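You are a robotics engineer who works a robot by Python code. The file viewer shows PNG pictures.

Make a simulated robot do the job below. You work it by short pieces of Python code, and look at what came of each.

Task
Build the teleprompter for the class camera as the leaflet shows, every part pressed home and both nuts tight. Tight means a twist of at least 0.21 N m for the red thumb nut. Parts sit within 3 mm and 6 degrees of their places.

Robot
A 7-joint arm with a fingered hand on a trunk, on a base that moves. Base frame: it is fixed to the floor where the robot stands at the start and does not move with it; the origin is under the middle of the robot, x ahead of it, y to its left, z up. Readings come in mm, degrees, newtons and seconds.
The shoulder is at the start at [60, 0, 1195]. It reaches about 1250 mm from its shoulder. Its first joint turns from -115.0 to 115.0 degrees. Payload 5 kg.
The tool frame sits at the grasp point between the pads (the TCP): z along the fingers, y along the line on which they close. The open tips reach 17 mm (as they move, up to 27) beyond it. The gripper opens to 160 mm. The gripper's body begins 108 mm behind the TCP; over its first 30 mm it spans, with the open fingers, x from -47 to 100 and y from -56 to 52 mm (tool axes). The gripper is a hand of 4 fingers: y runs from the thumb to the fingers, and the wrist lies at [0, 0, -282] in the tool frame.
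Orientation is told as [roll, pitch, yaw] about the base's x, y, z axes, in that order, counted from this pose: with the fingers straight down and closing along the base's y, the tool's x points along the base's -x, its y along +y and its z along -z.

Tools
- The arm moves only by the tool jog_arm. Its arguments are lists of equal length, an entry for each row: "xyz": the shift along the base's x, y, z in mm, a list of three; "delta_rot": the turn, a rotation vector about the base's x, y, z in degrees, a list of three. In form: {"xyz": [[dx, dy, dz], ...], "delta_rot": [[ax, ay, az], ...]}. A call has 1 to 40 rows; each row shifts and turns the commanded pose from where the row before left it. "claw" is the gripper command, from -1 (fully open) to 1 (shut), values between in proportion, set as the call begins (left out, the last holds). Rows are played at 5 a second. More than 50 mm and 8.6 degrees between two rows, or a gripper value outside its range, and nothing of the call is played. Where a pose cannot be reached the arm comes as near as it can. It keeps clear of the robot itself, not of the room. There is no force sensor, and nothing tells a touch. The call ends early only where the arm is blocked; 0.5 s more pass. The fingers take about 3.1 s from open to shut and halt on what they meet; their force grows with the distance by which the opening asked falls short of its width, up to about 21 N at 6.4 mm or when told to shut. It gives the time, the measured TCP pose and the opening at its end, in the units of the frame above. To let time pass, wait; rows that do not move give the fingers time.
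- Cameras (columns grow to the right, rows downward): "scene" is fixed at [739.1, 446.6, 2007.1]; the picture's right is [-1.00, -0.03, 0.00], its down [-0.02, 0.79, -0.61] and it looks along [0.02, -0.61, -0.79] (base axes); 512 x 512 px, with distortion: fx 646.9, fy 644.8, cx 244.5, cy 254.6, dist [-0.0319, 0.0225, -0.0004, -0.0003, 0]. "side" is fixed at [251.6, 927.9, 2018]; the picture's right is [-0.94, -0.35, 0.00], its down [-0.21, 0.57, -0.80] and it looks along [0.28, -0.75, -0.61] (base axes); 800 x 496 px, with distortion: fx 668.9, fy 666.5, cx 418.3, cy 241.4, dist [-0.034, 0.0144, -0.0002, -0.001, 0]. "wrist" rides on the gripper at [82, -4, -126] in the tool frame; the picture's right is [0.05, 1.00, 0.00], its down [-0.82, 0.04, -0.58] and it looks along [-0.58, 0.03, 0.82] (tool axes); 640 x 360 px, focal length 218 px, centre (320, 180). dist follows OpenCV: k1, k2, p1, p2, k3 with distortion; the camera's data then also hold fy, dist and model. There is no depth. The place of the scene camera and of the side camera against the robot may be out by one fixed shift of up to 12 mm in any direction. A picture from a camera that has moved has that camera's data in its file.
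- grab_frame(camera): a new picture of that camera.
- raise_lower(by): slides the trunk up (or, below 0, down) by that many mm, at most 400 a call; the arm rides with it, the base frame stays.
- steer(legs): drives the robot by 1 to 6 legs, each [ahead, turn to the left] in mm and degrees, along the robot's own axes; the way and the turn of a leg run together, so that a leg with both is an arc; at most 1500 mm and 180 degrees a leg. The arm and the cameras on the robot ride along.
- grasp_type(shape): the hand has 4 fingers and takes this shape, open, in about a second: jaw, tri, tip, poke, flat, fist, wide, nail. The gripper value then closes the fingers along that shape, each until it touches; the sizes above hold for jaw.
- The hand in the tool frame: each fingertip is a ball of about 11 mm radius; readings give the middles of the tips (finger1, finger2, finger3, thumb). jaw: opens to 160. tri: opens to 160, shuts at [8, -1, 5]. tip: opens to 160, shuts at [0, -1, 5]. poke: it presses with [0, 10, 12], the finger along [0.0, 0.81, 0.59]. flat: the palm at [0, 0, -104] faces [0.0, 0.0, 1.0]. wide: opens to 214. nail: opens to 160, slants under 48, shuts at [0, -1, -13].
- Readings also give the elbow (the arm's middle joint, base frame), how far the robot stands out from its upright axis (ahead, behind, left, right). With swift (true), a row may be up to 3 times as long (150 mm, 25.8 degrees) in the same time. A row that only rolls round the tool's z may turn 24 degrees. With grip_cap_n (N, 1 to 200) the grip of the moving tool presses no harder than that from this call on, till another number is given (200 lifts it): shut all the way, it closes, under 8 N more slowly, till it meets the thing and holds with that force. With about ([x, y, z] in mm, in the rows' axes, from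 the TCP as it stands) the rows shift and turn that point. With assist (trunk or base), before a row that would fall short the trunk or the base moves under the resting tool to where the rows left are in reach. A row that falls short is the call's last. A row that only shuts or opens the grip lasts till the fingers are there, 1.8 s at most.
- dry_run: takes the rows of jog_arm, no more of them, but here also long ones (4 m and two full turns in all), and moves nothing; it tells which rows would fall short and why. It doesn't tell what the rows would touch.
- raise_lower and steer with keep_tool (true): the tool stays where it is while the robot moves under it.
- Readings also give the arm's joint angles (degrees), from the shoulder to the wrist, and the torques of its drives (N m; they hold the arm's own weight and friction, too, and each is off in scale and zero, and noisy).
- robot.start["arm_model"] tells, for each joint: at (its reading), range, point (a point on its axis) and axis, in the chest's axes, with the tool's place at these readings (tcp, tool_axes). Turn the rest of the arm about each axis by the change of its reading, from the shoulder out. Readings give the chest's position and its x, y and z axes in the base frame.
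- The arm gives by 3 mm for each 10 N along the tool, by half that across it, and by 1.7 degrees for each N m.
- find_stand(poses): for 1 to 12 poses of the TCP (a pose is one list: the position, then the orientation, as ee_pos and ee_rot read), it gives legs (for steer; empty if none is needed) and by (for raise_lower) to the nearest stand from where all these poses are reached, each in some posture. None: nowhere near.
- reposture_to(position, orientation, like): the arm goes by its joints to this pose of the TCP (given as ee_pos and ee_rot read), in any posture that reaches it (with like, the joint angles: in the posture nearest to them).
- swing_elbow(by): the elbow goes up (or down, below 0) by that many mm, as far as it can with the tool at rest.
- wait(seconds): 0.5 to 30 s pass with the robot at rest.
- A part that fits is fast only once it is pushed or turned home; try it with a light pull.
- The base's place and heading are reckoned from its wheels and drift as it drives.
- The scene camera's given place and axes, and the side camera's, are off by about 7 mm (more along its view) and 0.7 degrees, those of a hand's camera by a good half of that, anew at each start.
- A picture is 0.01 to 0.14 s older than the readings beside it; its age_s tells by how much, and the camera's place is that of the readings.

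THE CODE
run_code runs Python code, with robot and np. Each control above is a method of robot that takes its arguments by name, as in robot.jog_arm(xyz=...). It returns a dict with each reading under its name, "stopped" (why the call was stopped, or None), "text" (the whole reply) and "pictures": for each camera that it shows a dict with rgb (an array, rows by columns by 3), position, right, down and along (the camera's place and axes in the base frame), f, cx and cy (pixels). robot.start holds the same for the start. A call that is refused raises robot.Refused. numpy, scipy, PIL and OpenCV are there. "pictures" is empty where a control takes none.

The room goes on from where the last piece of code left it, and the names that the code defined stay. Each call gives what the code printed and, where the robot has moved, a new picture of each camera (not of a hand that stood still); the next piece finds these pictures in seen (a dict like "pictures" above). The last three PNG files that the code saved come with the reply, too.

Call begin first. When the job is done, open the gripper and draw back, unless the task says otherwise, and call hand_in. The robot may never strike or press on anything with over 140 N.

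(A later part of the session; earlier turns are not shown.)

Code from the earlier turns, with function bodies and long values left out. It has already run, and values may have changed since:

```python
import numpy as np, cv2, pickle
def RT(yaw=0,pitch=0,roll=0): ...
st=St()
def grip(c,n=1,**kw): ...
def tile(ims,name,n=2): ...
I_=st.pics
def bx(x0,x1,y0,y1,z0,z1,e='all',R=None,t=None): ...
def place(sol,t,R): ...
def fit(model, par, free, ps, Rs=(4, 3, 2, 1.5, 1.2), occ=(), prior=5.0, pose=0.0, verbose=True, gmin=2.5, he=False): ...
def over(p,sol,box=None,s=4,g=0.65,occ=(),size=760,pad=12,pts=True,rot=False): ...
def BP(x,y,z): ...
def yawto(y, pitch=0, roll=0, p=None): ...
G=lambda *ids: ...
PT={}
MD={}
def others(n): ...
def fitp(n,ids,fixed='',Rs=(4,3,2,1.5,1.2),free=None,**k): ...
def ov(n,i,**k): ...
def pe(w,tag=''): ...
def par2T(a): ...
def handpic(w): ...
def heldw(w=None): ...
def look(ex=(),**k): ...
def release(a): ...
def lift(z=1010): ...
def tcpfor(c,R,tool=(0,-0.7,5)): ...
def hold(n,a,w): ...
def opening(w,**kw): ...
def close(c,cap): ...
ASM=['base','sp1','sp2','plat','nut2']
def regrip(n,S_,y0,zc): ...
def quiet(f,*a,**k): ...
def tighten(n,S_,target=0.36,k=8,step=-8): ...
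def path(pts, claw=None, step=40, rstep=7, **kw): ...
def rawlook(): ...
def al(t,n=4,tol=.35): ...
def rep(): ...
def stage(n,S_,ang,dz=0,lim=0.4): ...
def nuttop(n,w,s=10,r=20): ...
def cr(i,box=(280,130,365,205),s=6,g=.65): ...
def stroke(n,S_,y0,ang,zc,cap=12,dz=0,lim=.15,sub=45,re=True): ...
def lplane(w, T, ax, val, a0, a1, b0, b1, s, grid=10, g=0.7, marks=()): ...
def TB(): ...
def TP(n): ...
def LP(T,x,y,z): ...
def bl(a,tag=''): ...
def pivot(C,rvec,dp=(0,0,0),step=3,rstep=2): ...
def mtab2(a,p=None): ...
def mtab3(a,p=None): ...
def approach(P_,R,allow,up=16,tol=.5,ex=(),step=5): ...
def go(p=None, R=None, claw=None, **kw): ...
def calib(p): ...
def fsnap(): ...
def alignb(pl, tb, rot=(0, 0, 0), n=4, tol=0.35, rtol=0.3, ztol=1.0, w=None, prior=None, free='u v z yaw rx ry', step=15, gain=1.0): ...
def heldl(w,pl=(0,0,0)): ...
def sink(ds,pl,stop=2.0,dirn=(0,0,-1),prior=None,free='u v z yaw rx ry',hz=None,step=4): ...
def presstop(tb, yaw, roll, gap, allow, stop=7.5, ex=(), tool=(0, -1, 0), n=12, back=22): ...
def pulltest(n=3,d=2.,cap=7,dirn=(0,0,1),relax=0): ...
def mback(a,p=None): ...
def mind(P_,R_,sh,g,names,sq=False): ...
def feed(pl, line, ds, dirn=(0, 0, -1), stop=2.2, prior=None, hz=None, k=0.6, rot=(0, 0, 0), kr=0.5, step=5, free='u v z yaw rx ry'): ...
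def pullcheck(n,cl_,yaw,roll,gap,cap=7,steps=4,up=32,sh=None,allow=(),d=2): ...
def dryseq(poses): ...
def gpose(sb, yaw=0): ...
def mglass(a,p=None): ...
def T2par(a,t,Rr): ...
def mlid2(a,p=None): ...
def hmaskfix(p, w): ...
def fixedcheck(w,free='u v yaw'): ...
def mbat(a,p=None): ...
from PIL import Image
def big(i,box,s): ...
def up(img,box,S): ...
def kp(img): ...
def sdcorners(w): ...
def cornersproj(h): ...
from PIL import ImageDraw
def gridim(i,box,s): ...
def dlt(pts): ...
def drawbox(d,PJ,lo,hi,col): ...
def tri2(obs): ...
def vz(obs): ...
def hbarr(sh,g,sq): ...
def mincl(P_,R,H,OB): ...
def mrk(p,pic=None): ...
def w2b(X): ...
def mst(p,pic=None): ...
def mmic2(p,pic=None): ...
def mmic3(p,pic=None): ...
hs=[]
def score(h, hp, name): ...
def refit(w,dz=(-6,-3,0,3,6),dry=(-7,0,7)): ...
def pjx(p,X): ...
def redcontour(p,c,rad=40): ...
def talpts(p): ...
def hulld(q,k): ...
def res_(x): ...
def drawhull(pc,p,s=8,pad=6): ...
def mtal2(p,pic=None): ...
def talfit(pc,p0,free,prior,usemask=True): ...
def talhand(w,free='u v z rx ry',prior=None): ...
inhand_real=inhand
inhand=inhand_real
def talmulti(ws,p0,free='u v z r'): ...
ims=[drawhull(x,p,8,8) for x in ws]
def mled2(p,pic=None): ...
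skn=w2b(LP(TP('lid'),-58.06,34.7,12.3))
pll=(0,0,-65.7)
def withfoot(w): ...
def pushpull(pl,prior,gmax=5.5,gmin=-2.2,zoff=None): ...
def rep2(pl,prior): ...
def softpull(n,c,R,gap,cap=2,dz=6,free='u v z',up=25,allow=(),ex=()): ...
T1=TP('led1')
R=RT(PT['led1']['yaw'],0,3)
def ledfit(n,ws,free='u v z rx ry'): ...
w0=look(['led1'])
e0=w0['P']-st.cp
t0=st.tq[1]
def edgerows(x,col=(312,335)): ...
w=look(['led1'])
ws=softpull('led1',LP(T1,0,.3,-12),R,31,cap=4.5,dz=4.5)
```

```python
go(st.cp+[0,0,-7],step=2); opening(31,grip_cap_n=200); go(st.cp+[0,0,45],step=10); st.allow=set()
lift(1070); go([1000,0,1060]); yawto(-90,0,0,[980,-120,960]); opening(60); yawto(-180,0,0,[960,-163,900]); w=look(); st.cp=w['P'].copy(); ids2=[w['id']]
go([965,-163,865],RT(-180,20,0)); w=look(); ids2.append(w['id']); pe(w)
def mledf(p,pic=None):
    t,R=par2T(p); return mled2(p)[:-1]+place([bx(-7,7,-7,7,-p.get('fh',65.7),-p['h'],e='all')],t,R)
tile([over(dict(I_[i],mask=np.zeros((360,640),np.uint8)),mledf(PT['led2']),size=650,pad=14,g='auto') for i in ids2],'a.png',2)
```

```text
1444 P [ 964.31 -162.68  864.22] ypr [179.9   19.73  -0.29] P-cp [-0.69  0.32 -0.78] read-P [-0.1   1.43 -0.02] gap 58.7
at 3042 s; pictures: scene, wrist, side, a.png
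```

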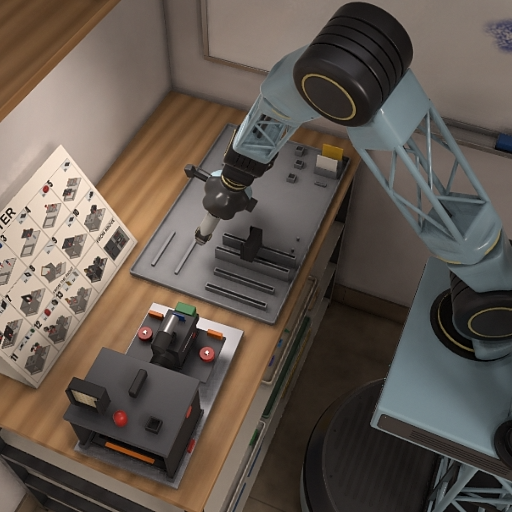

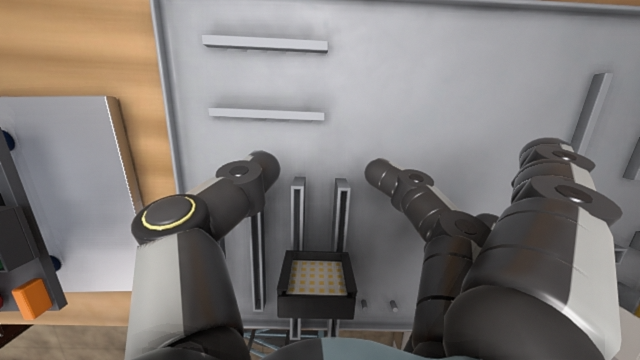

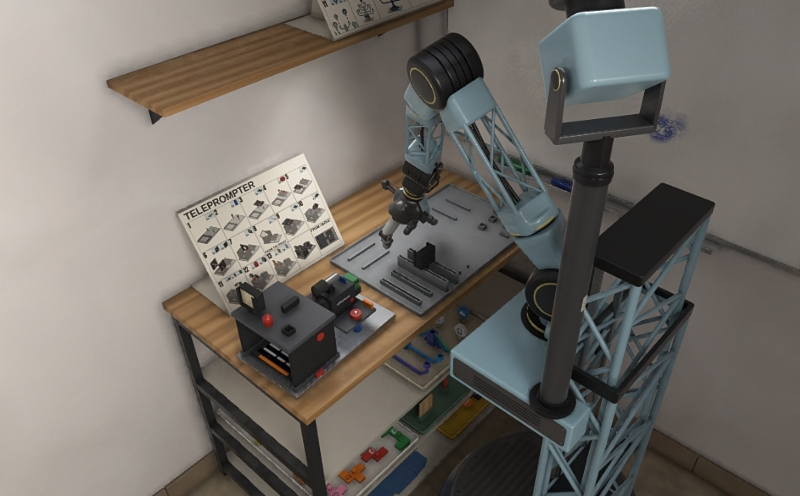

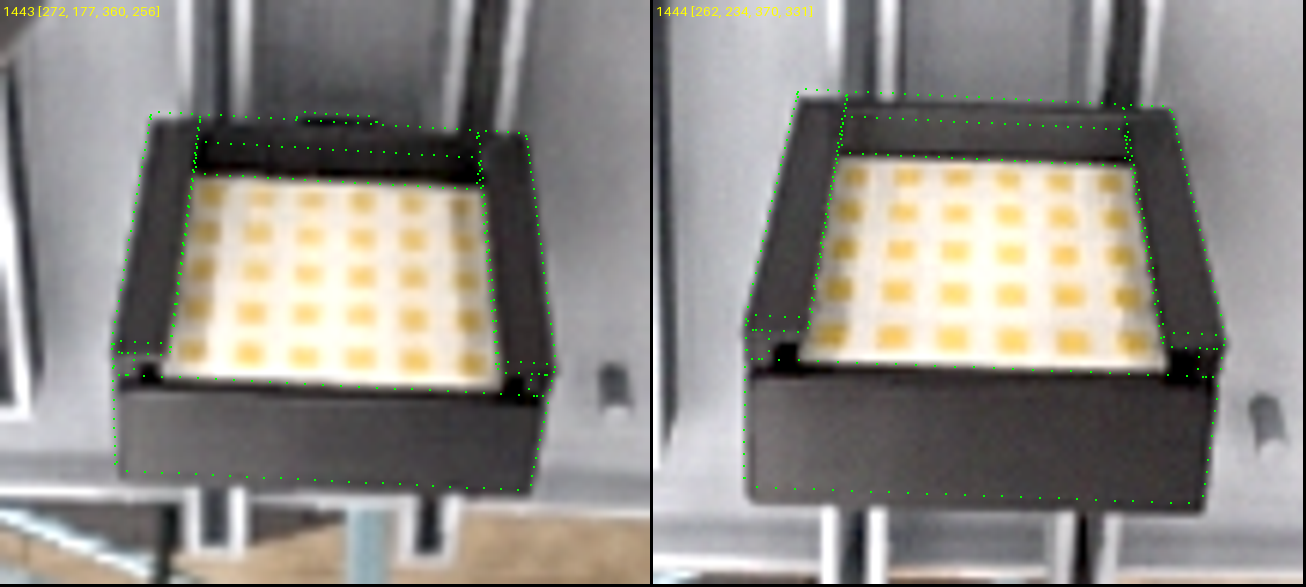

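```python
go([950,-163,860],RT(-180,-25,0)); w=look(); ids2.append(w['id']); pe(w)
PT['led2']['fh']=65.7
p=fit(mledf,PT['led2'],'u v z yaw fh',G(*ids2),Rs=(2,1.5,1.2),prior=dict(fh=3))
tile([over(dict(w,mask=np.zeros((360,640),np.uint8)),mledf(PT['led2']),size=650,pad=14,g='auto'),cr(w,(270,130,370,230),7)],'a.png',2)
go([950,-163,920],RT(-180,0,0)); opening(31); yawto(-90,0,4,[858,-160,925]); w=look(['led2']); ids2.append(w['id'])
fitp('led2',ids2,free='u v z yaw',Rs=(2,1.5,1.2))
```

```text
1445 P [ 950.38 -163.83  859.42] ypr [179.63 -25.23  -0.03] P-cp [ 0.38 -0.83 -0.58] read-P [-0.43  2.12 -0.42] gap 58.7
fit n=535 med|e|=0.21 in=0.71: u 858.35(0.17), v -163.16(0.07), z 868.47(0.15), yaw -90.21(0.29), fh 64.69(0.66)
led2 fit n=654 med|e|=0.26 in=0.66: u 858.69(0.08), v -163.22(0.05), z 868.63(0.10), yaw -89.71(0.19)
at 3050 s; pictures: scene, wrist, side, a.png
```

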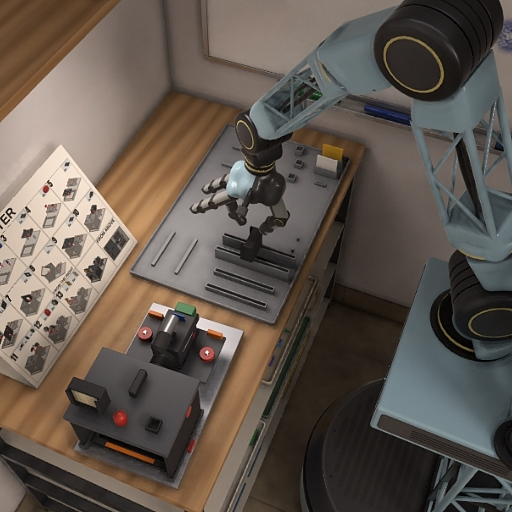

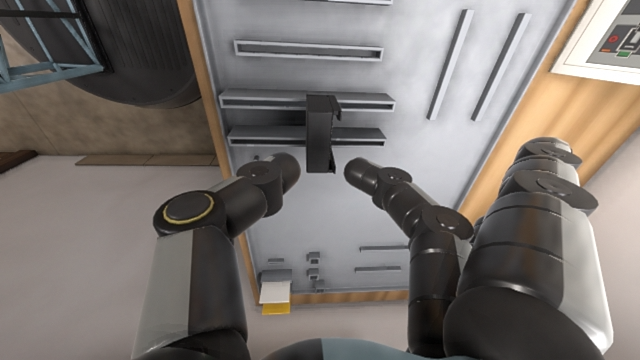

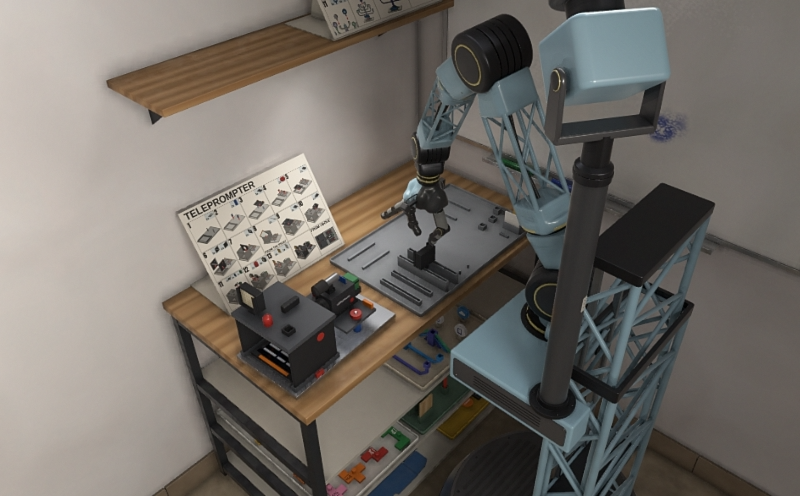

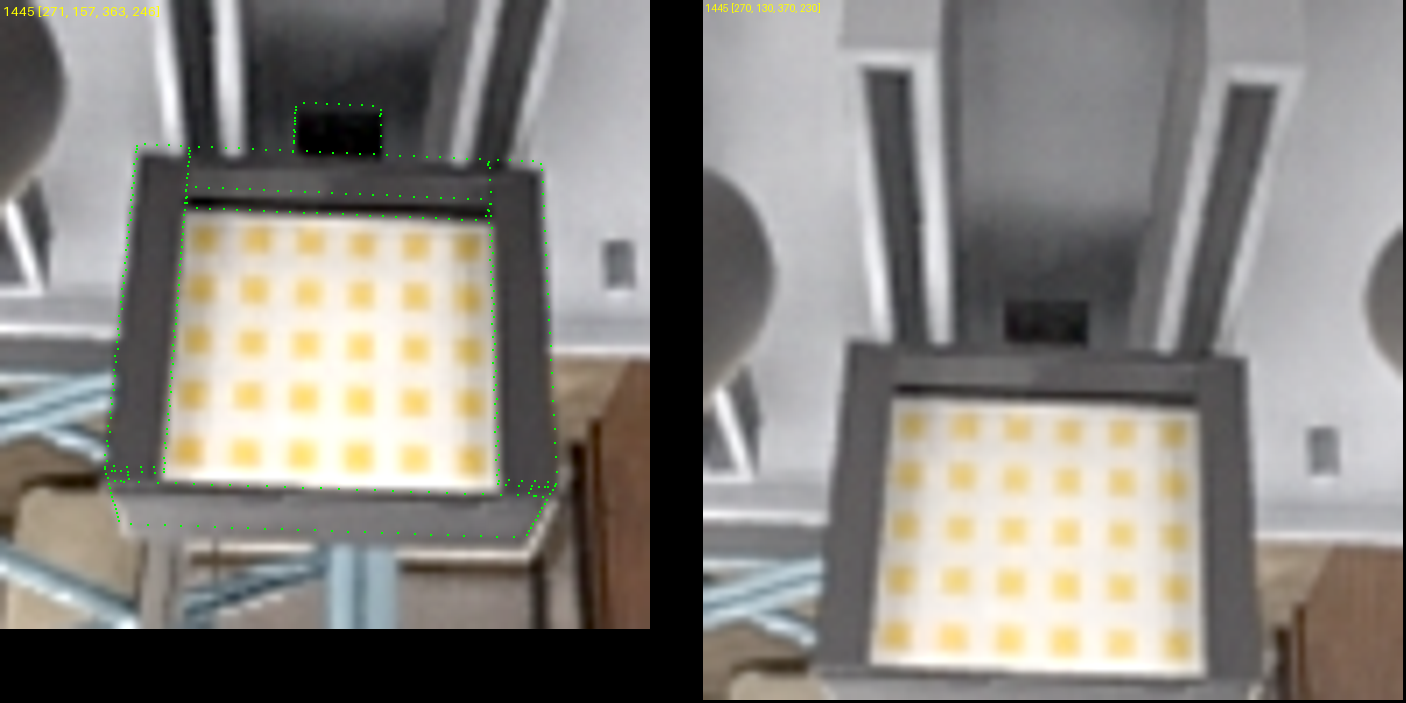

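```python
T2=TP('led2'); R=RT(PT['led2']['yaw'],0,3.5); Pl=tcpfor(LP(T2,0,.3,-14),R,(0,-1,5)); st.yaw=PT['led2']['yaw']
w=approach(Pl,R,{'led2'},up=28); fitp('led2',[ids2[0],ids2[-1],w['id']],free='u v z yaw',Rs=(2,1.5,1.2))
close(0,6); close(0,18); w=look(['led2']); pe(w)
fitp('led2',[w['id']],free='u v z yaw rx',prior=dict(u=1,v=.3,z=.2,yaw=1,rx=2),Rs=(2,1.5,1.2)); hold('led2',PT['led2'],w); wp=w
go(st.cp+[0,0,10],step=5); go(st.cp+[0,0,25],step=10); st.allow=set(); w=look(); inhand(w,Rs=(2,1.5,1.2),prior=dict(u=.3,z=.1,ry=.5)); st.h0=dict(st.h); wl0=w
path([([870,-120,1070],RT(-60,0,3.5),15)]); path([([850,200,1075],RT(-10,0,3.5),15)]); path([(BP(skn[0],skn[1],265),RT(3.4,0,3.5),12)]); st.yaw=3.4
w=look()
tile([cr(x,(290,100,370,230),5) for x in (wp,wl0,w)],'a.png',3)
```

```text
servo 1447 [  1.22  -3.99 -37.71] [0.36 0.22 0.24]
  servo 1448 [ 0.74 -0.71  1.2 ] [-0.03 -0.05 -0.18]
  servo 1449 [-0.89  0.18  0.15] [-0.04 -0.11 -0.2 ]
 1451 P [ 860.8  -162.91  859.34] ypr [-89.55   0.06   3.42] P-cp [0.45 0.48 0.33] read-P [-1.69  1.81  0.46] gap 30.9
miss [-1.03 -0.23  0.34]
led2 fit n=478 med|e|=0.27 in=0.62: u 858.74(0.06), v -163.20(0.07), z 868.50(0.13), yaw -89.76(0.12)
 1452 P [ 860.56 -162.22  859.21] ypr [-89.56   0.01   3.41] P-cp [0.21 1.17 0.2 ] read-P [-1.36  1.16  0.39] gap 18.2
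led2 fit n=93 med|e|=0.42 in=0.46: u 859.24(0.12), v -163.28(0.18), z 868.50(0.18), yaw -89.44(0.23), rx 1.24(0.31)
in hand u 1.05 v -0.77 z 9.36 yaw 0.09 rx -3.03 ry 1.23
fit n=108 med|e|=0.26 in=0.62: u 1.13(0.18), v 0.11(0.10), z 9.36(0.10), yaw 1.07(0.16), rx -2.85(0.24), ry 1.31(0.31)
at 3074 s; pictures: scene, wrist, side, a.png
```

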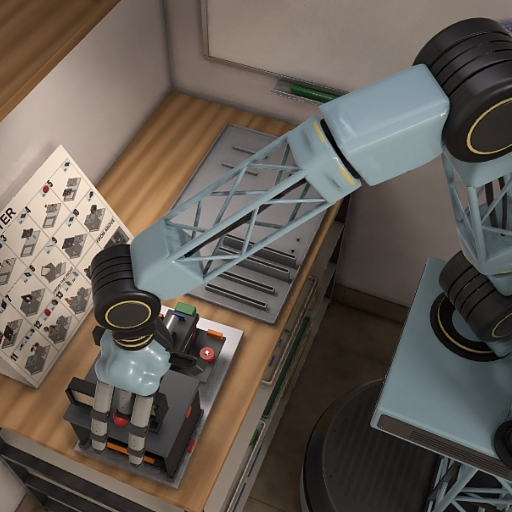

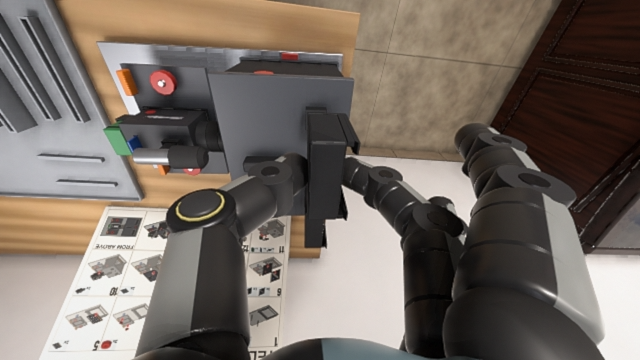

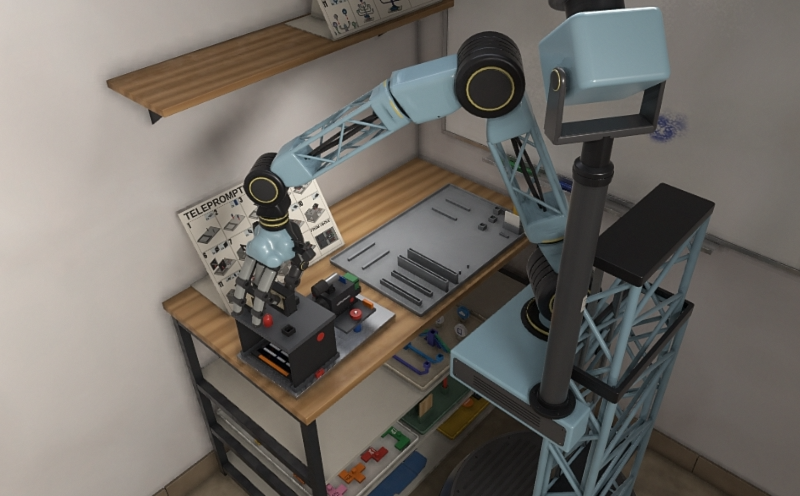

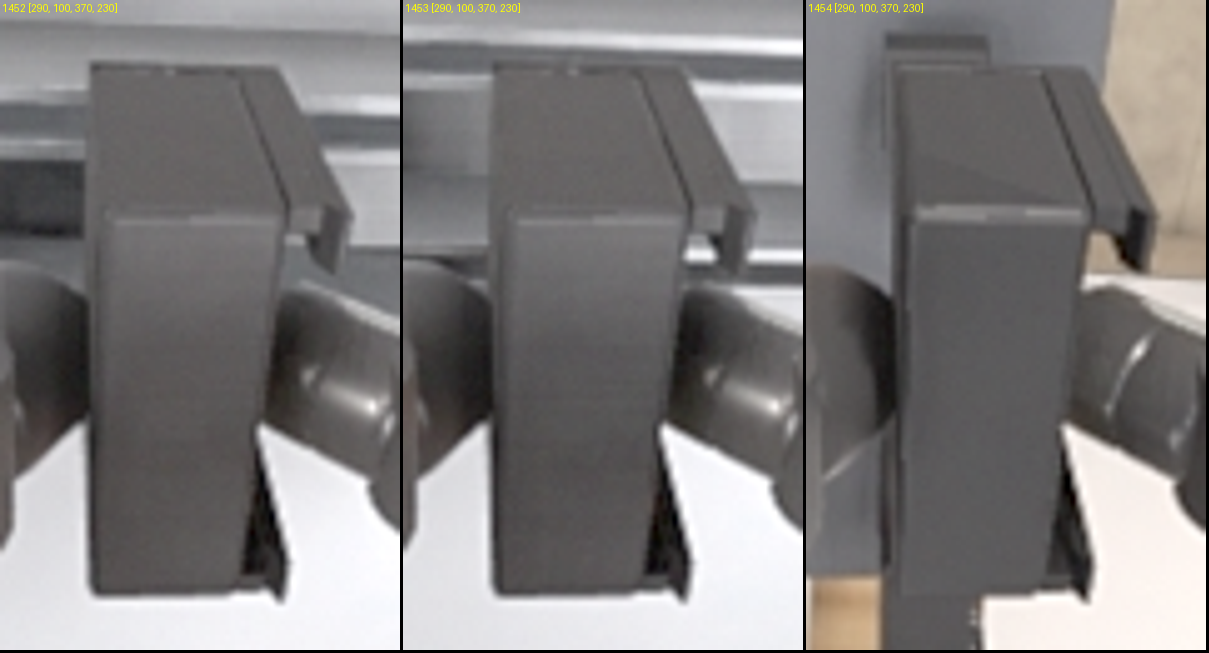

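```python
hp=handpic(wl0)
for rx in [-3,-5,-7]:
    h=fit(MD['led2'],dict(st.h,ry=-.1,rx=rx,u=.6,v=.5),'u v yaw rx',[hp],Rs=(2,1.5,1.2),prior=dict(u=1,v=1,yaw=1,rx=2)); hs=[h] if rx==-3 else hs+[h]
h1=dict(PT['led1']); 
tile([over(dict(hp,mask=np.zeros((360,640),np.uint8)),MD['led2'](h),size=750,pad=5,g='auto') for h in hs],'a.png',3)
```

```text
fit n=110 med|e|=0.26 in=0.64: u 0.31(0.16), v 0.07(0.10), yaw 1.18(0.17), rx -2.77(0.26)
fit n=111 med|e|=0.27 in=0.65: u 0.31(0.16), v 0.10(0.11), yaw 1.13(0.18), rx -2.88(0.25)
fit n=94 med|e|=0.41 in=0.49: u 0.69(0.17), v 0.03(0.10), yaw 1.40(0.24), rx -6.56(0.43)
at 3074 s; pictures: a.png
```

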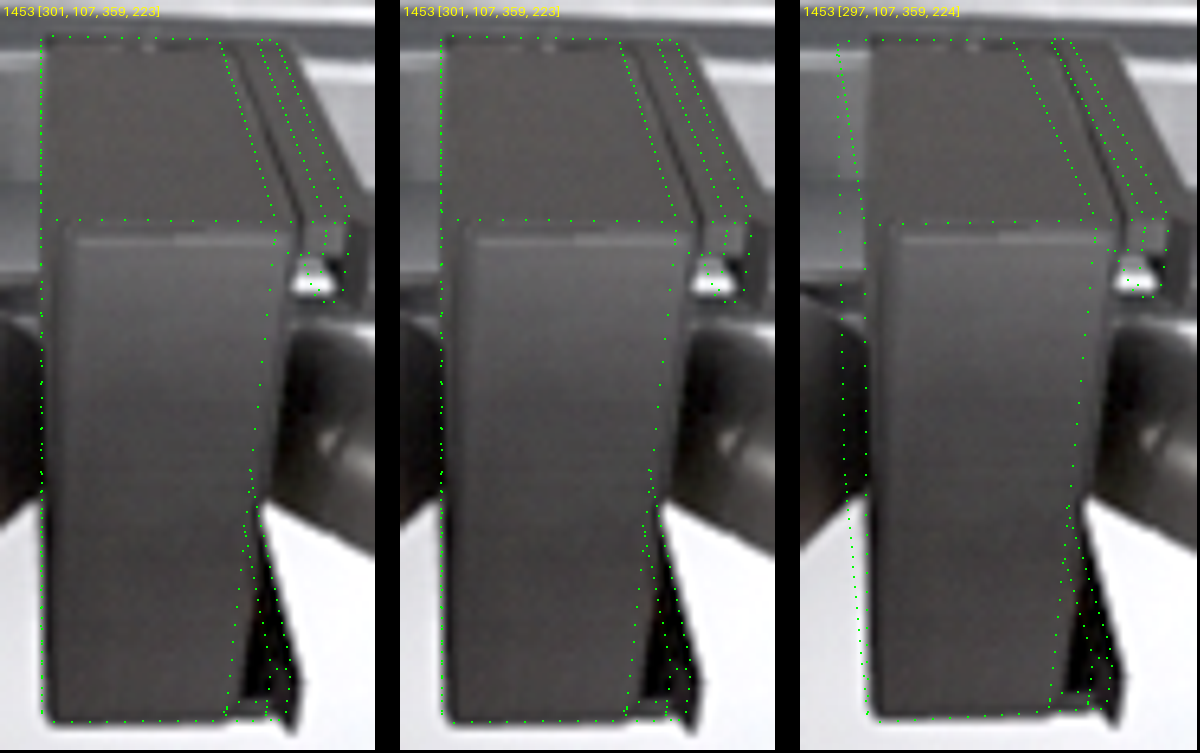

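```python
hs=[]
for v0,rx,yw in [(2,-5,0),(1.5,-4,0),(2.3,-6,-.5)]:
    hs.append(fit(MD['led2'],dict(st.h,ry=-.1,rx=rx,u=.5,v=v0,yaw=yw),'u v yaw rx',[hp],Rs=(1.5,1.2,1),prior=dict(u=1,v=1,yaw=1,rx=2)))
tile([over(dict(hp,mask=np.zeros((360,640),np.uint8)),MD['led2'](h),size=750,pad=5,g='auto') for h in hs],'a.png',3)
```

```text
fit n=119 med|e|=0.38 in=0.54: u 0.64(0.17), v 2.08(0.14), yaw 0.19(0.26), rx -5.53(0.29)
fit n=120 med|e|=0.35 in=0.53: u 0.15(0.14), v 1.25(0.12), yaw -0.02(0.17), rx -3.88(0.31)
fit n=123 med|e|=0.35 in=0.53: u 0.53(0.17), v 2.17(0.12), yaw -0.21(0.21), rx -5.81(0.25)
at 3074 s; pictures: a.png
```

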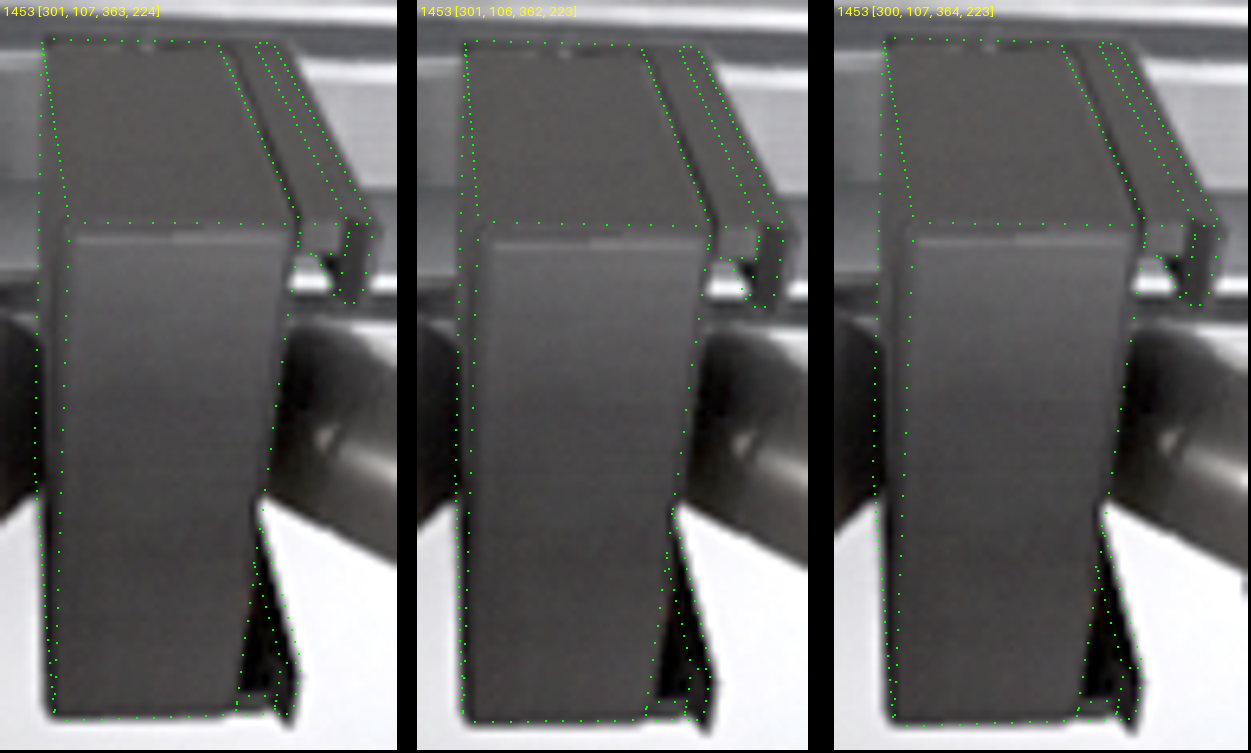

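```python
st.h=dict(hs[1],u=.4,yaw=-.3); st.h0=dict(st.h)
def inhand(*a,**k): return st.h
w=alignb(pll,skn+[0,0,15],rot=(0,0,-.08),n=2,step=12,tol=.6,rtol=.5); st.allow={'lid'}
w=alignb(pll,skn+[0,0,2.5],rot=(0,0,-.08),n=4,w=w,step=5,tol=.45,rtol=.5); pe(w)
w=feed(pll,skn,[1.5]*11,stop=2.2,rot=(0,0,-.08),k=.3,kr=.3)
tile([cr(x,(290,100,370,230),5) for x in (wl0,w)],'a.png',3)
```

```text
ab 1455 e [ -0.22  -1.6  -35.8 ] r [0.78 0.44 0.39] hz 9.4 18.2
  ab 1456 e [-0.44  1.52 -0.2 ] r [ 0.3   0.22 -0.11] hz 9.4 18.2
  ab 1457 e [-0.08 -0.95 -0.69] r [-0.2   0.03 -0.07] hz 9.4 18.2
  ab 1457 e [ -0.08  -0.95 -13.19] r [-0.2   0.03 -0.07] hz 9.4 18.2
  ab 1458 e [-0.08  0.21  0.39] r [-0.13  0.04 -0.06] hz 9.4 18.2
 1458 P [ 828.8   339.42 1009.36] ypr [3.77 0.06 4.01] P-cp [-0.16  0.69 -0.99] read-P [0.03 0.73 1.14] gap 18.2
1459 pt [-57.8  34.8 157. ] rot [ 0.1 -0.   0. ] give [ 0.   0.2 -0. ] hz 9.4 18.2 [-29.75 -13.97]
1460 pt [-58.4  33.8 155. ] rot [-0.2 -0.1 -0.3] give [-0.5 -0.6 -0.6] hz 9.4 18.2 [-29.98 -14.1 ]
1461 pt [-58.3  34.1 153.8] rot [-0.1 -0.1 -0.3] give [-0.6 -0.6 -0.3] hz 9.4 18.2 [-30.01 -13.92]
1462 pt [-58.2  34.3 152.5] rot [-0.1 -0.1 -0.3] give [-0.6 -0.5 -0. ] hz 9.4 18.2 [-29.82 -13.85]
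1463 pt [-58.1  34.7 150.7] rot [-0.2 -0.1 -0.3] give [-0.7 -0.2 -0.4] hz 9.4 18.2 [-29.54 -14.08]
1464 pt [-57.8  35.  148.8] rot [-0.1 -0.1 -0.3] give [-0.5  0.1 -0.7] hz 9.4 18.2 [-29.72 -13.79]
1465 pt [-57.6  34.4 147.4] rot [-0.1 -0.1 -0.2] give [-0.3 -0.4 -0.6] hz 9.4 18.2 [-29.83 -14.11]
1466 pt [-57.4  34.9 145.9] rot [-0.1 -0.1  0.2] give [ 0.  -0.  -0.6] hz 9.4 18.2 [-29.78 -13.78]
1467 pt [-58.1  34.8 144.6] rot [-0.1 -0.1  0.2] give [-0.6 -0.  -0.5] hz 9.4 18.2 [-29.54 -13.23]
1468 pt [-57.5  34.8 143. ] rot [ 0.2 -0.  -0.1] give [ 0.  -0.2 -0.5] hz 9.4 18.2 [-28.99 -13.58]
1469 pt [-57.3  35.  142.9] rot [ 0.2 -0.1 -0.1] give [ 0.3 -0.2  0.9] hz 9.4 17.8 [-27.61 -11.02]
at 3089 s; pictures: scene, wrist, side, a.png
```

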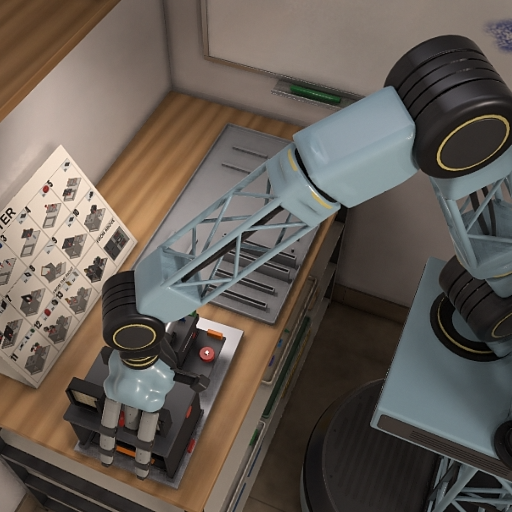

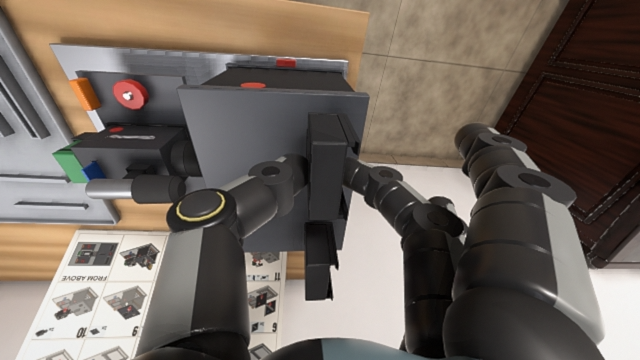

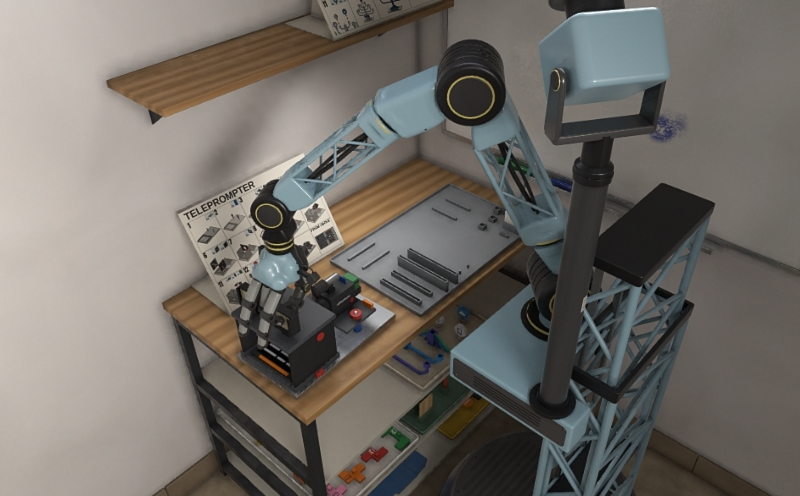

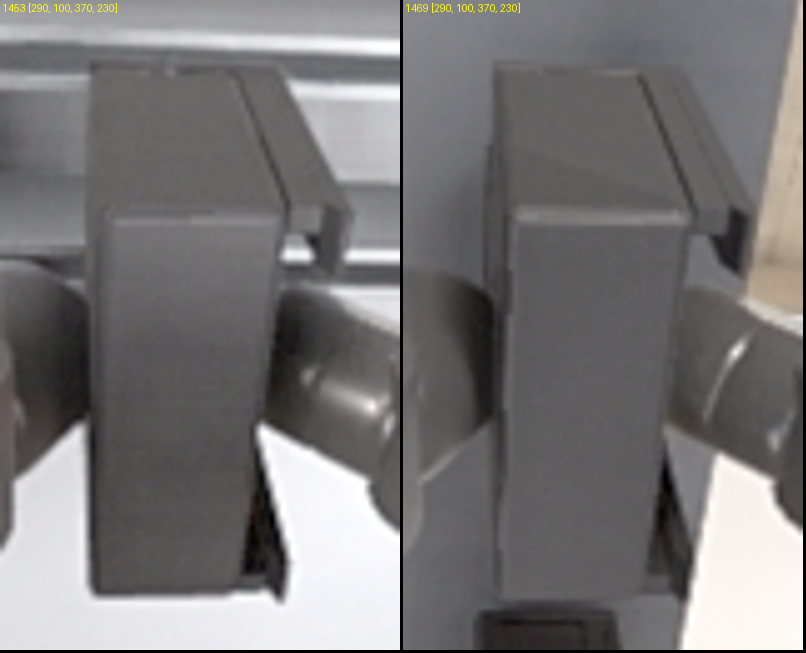

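```python
for i in range(5):
    go(st.cp+[0,0,-1.5],step=3); w,l,g=rep2(pll,None)
    if g[2]>4.8: break
go(st.cp+[0,0,g[2]-.8],step=3); w,l0,g=rep2(pll,None)
for i in range(5):
    go(st.cp+[0,0,.9],step=3); w,l,g=rep2(pll,None)
    if g[2]<-2.4 or l[2]>l0[2]+1.8: break
```

```text
1470 [-57.2  35.1 142.7] [ 0.2 -0.1 -0.1] [ 0.4 -0.   2.2] 17.9 [-25.34 -10.  ]
1471 [-57.1  35.1 142.5] [ 0.2 -0.1 -0.1] [ 0.4 -0.   3.4] 18.0 [-23.96  -8.97]
1472 [-57.   35.2 142.3] [ 0.2 -0.1 -0.1] [0.6 0.1 4.8] 18.4 [-23.42  -9.56]
1473 [-57.   35.  142.1] [ 0.3 -0.2 -0.1] [ 0.5 -0.2  6.1] 19.0 [-22.34  -7.5 ]
1474 [-57.1  35.  142.8] [ 0.2  0.  -0.1] [ 0.6 -0.1  1.5] 18.7 [-26.95 -12.31]
1475 [-57.1  35.  142.8] [ 0.2  0.  -0.1] [ 0.5 -0.1  0.6] 18.7 [-27.34 -12.35]
1476 [-57.1  34.9 143.1] [ 0.2  0.  -0.1] [ 0.6 -0.2 -0. ] 18.3 [-29.24 -13.06]
1477 [-57.   35.  143.4] [ 0.1  0.  -0.1] [ 0.7 -0.  -0.6] 18.2 [-30.29 -14.47]
1478 [-57.   35.  143.3] [ 0.1 -0.  -0.1] [ 0.7 -0.1 -1.6] 18.2 [-30.48 -14.37]
1479 [-56.8  35.2 144. ] [ 0.   0.  -0.1] [ 0.8  0.2 -1.8] 18.2 [-30.2  -13.94]
at 3098 s; pictures: scene, wrist, side
```

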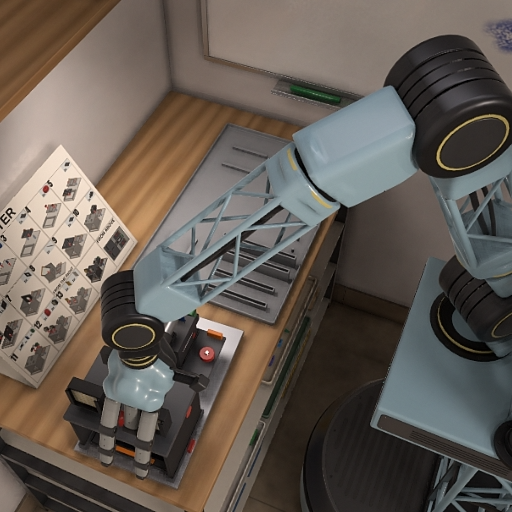

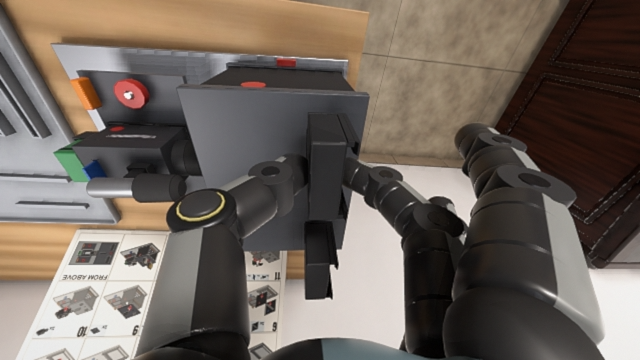

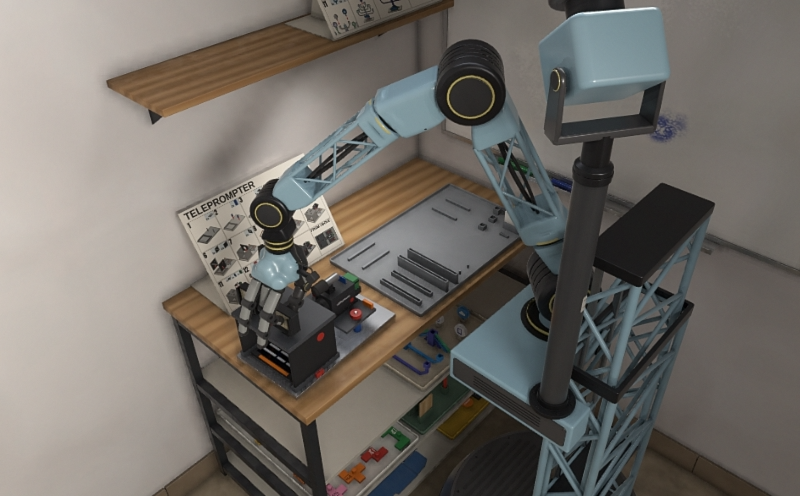

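```python
for i in range(3):
    go(st.cp+[0,0,1.],step=3); w,l,g=rep2(pll,None)
    if g[2]<-3 or l[2]>146: break
```

```text
1480 [-56.8  34.5 144.9] [ 0.1  0.  -0. ] [ 0.9 -0.5 -1.9] 18.2 [-30.57 -13.22]
1481 [-56.2  34.6 146.7] [ 0.1  0.1 -0.1] [ 1.6 -0.4 -1.1] 18.1 [-30.99 -13.62]
at 3100 s; pictures: scene, wrist, side
```

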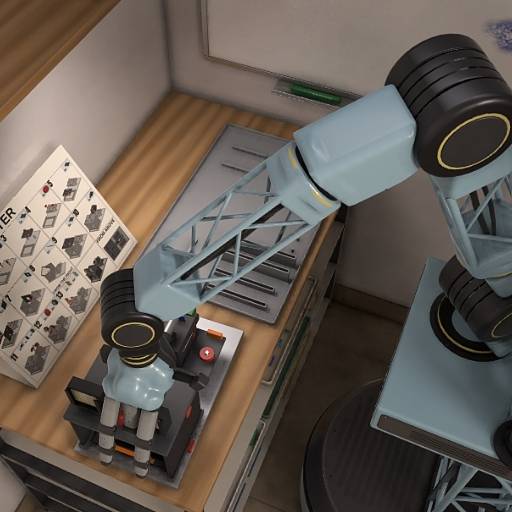

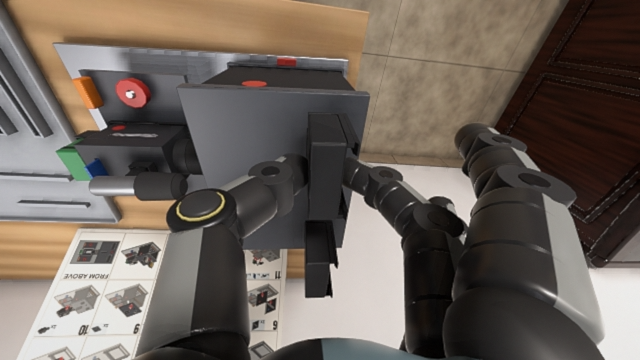

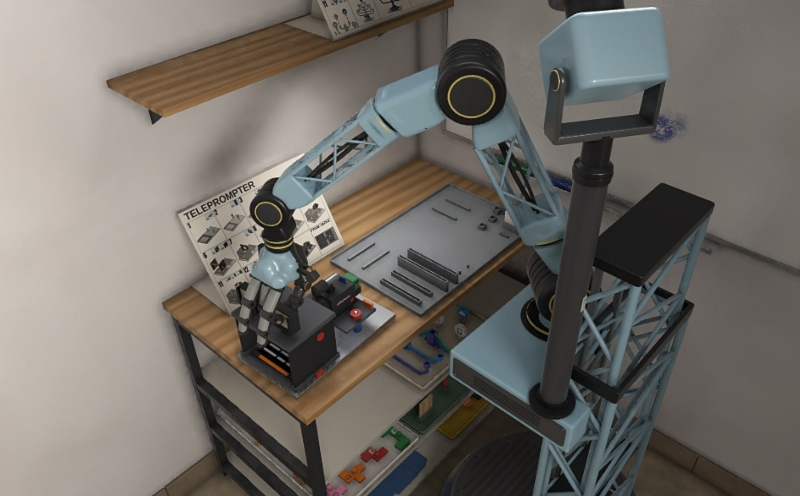

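```python
go(st.cp+TB()[1]@np.array([-1,0,0]),step=3)
for i in range(8):
    go(st.cp+[0,0,-1.8],step=3); w,l,g=rep2(pll,None)
    if g[2]>4.5: break
go(st.cp+[0,0,g[2]-.5],step=3); w,l,g=rep2(pll,None); inhand=inhand_real
a=heldw(w); a['z']=PT['led1']['z']; opening(32,grip_cap_n=200); release(a); ASM.append('led2'); st.allow={'led2'}
go(st.cp+[0,0,42],step=10); st.allow=set(); w=look(['led1','led2']); st.cp=w['P'].copy(); idL=[w['id']]
opening(90); go(BP(20,44,250)); w=look(['led1','led2']); idL.append(w['id'])
go(BP(58,44,250)); w=look(['led1','led2']); idL.append(w['id'])
go(BP(110,44,250)); w=look(['led1','led2']); idL.append(w['id'])
yawto(-87,0,0,BP(58,0,250)); w=look(['led1','led2']); idL.append(w['id'])
go(BP(0,20,250)); w=look(['led1','led2']); idL.append(w['id'])
go(BP(-58,0,250)); w=look(['led1','led2']); idL.append(w['id'])
for n in ['led1','led2']: fitp(n,idL,free='u v z yaw rx ry',Rs=(3,2,1.5,1.2)); bl(PT[n])
tile([ov('led1',i,size=450,pad=6) for i in idL[1:6]]+[ov('led2',i,size=450,pad=6) for i in [idL[0],idL[1],idL[5],idL[6]]],'a.png',3)
```

```text
1482 [-57.7  35.2 145. ] [ 0.1  0.1 -0.1] [ 1.   0.2 -1. ] 18.1 [-30.65 -14.46]
1483 [-58.7  35.5 143.4] [ 0.1 -0.1 -0.1] [-0.1  0.4 -0.8] 18.1 [-31.05 -14.21]
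1484 [-58.7  35.6 143. ] [ 0.1 -0.1 -0.1] [-0.1  0.6  0.6] 18.1 [-28.09 -13.16]
1485 [-58.4  35.3 142.7] [ 0.1 -0.1 -0.1] [0.2 0.3 2.1] 18.2 [-26.63 -11.55]
1486 [-58.2  35.1 142.2] [ 0.2 -0.1 -0.1] [ 0.4 -0.   3.4] 18.3 [-24.64  -9.48]
1487 [-58.1  35.2 142.1] [ 0.2 -0.1 -0.1] [0.4 0.1 5.1] 18.3 [-22.74  -9.15]
1488 [-58.3  35.1 142.7] [ 0.2 -0.  -0.1] [0.3 0.  1.2] 18.3 [-27.09 -12.75]
led1 fit n=1185 med|e|=0.33 in=0.58: u 943.79(0.06), v 347.81(0.04), z 1004.73(0.12), yaw 3.38(0.07), rx -0.20(0.09), ry -0.16(0.13)
 local [ 56.98  35.21 210.2 ] rot [-0.2  -0.15 -0.11]
led2 fit n=872 med|e|=0.34 in=0.57: u 827.84(0.05), v 340.91(0.05), z 1004.59(0.13), yaw 3.62(0.08), rx 0.02(0.10), ry 0.19(0.14)
 local [-59.18  35.37 210.05] rot [0.03 0.19 0.13]
at 3123 s; pictures: scene, wrist, side, a.png
```

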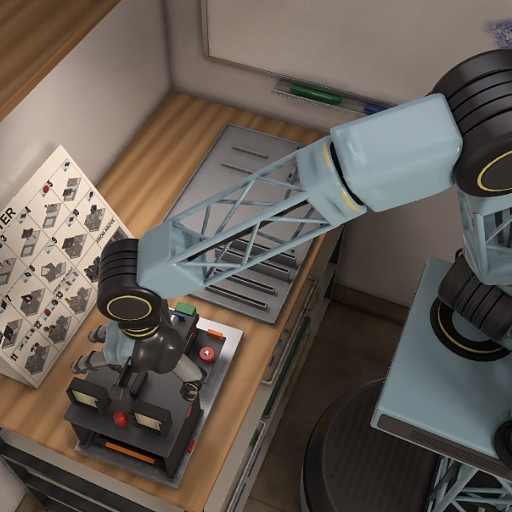

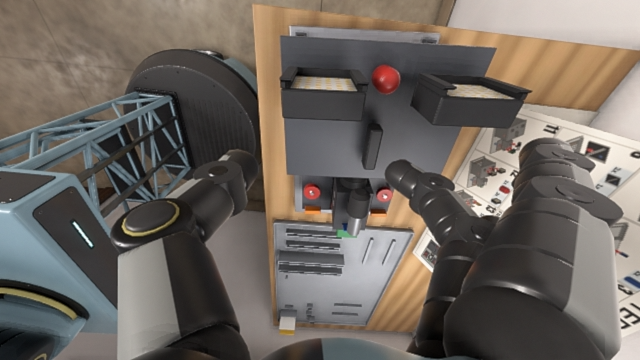

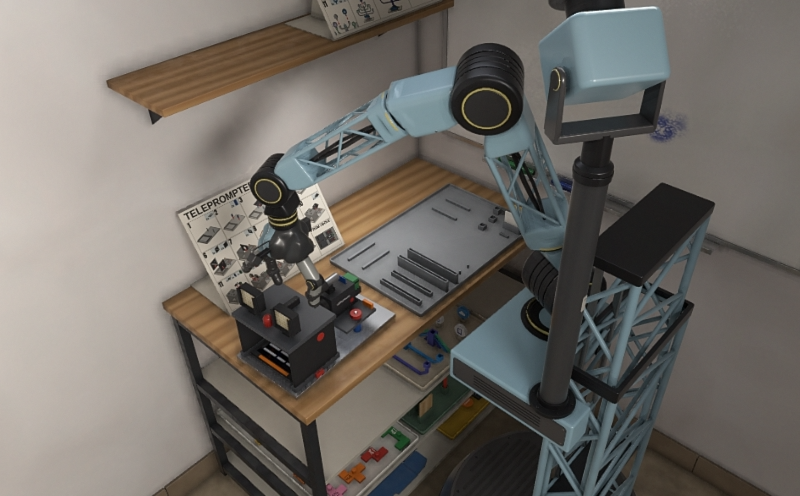

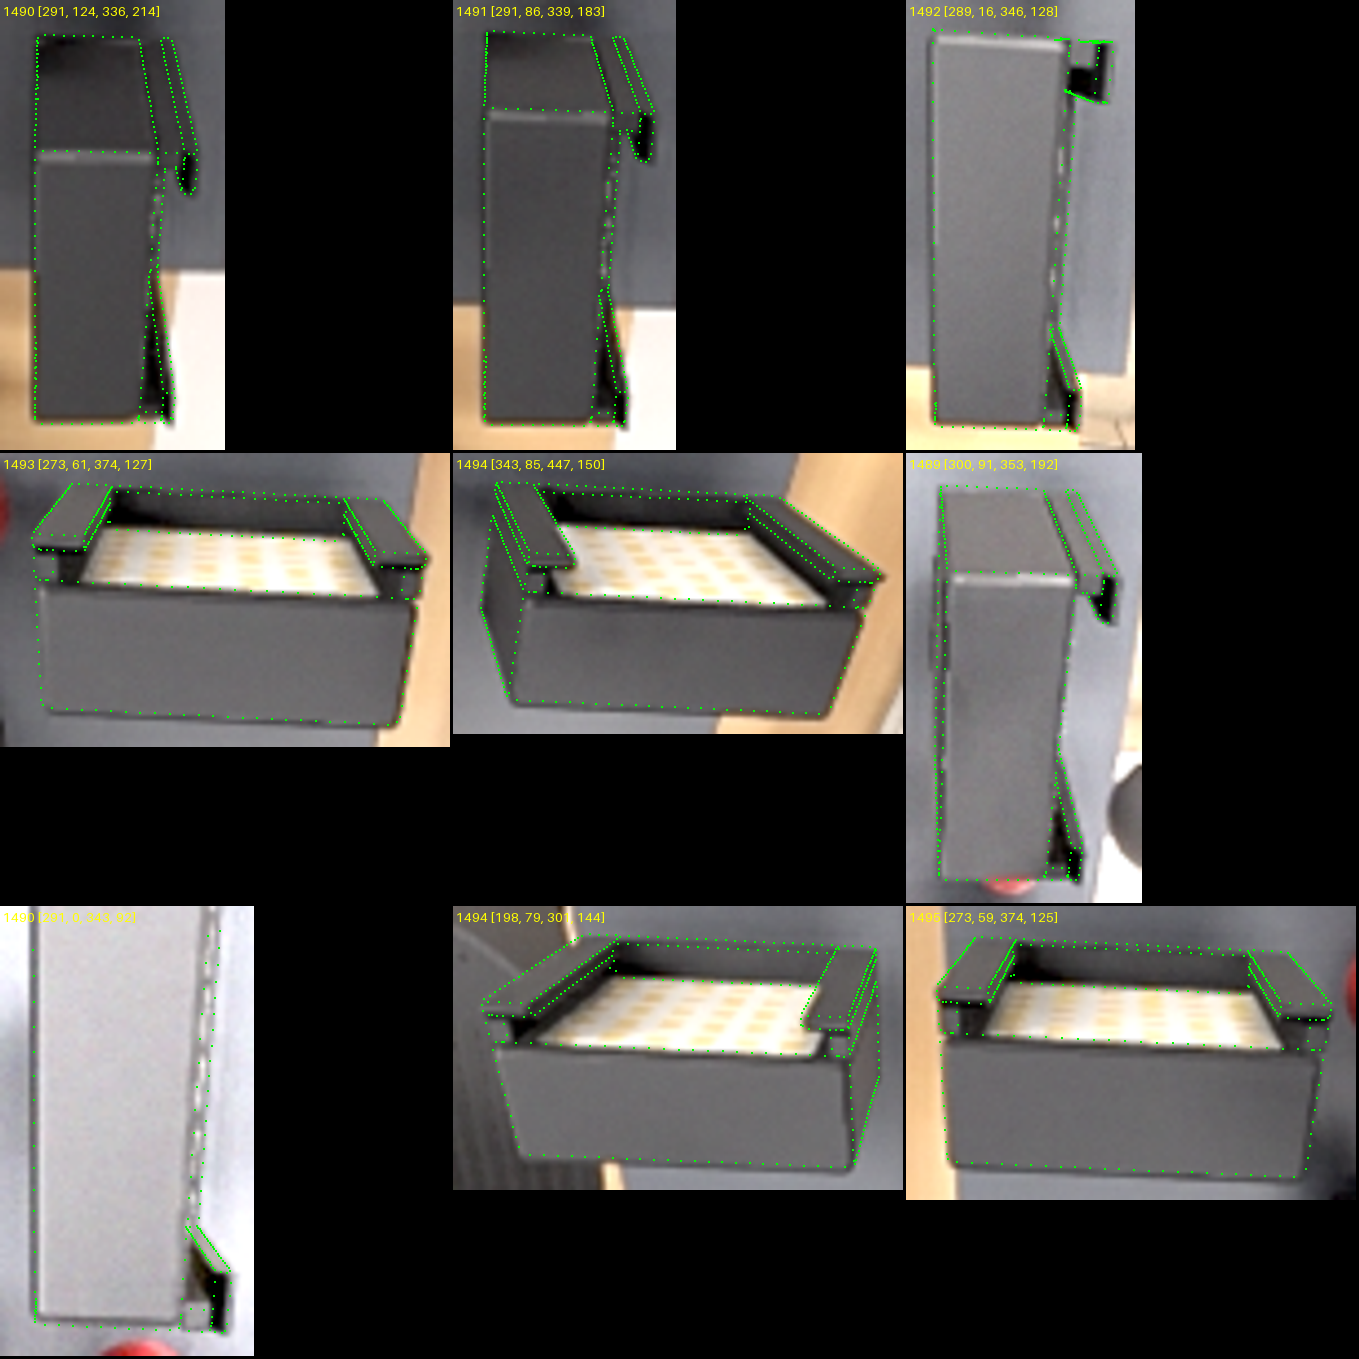

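```python
opening(50); go(BP(58,-15,250)); go(BP(58,-20,200)); w=look(['led1','led2']); wa=w
go(BP(30,-20,200)); wb=look(['led1','led2']); go(BP(86,-20,200)); wc=look(['led1','led2'])
T1=TP('led1')
ims=[lplane(x,T1,2,0,-36,36,4,24,18,False) for x in (wa,wb,wc)]
ims=[Image.fromarray(i) if isinstance(i,np.ndarray) else i for i in ims]
for im in ims:
    d=ImageDraw.Draw(im)
    for x in range(-35,36,1): d.line([((x+36)*18,im.size[1]-(14 if x%5==0 else 6)),((x+36)*18,im.size[1])],fill='yellow')
    for y in range(5,24): d.line([(0,(24-y)*18),(14 if y%5==0 else 6,(24-y)*18)],fill='yellow')
tile(ims,'a.png',1)
```

```text
Traceback (most recent call last):
  File "code314", line 4, in <module>
    ims=[lplane(x,T1,2,0,-36,36,4,24,18,False) for x in (wa,wb,wc)]
         ~~~~~~^^^^^^^^^^^^^^^^^^^^^^^^^^^^^^^
  File "code129", line 7, in lplane
    for a in np.arange(np.ceil(a0/grid)*grid,a1,grid):
                               ~~^~~~~
ZeroDivisionError: division by zero
at 3130 s; pictures: scene, wrist, side
```

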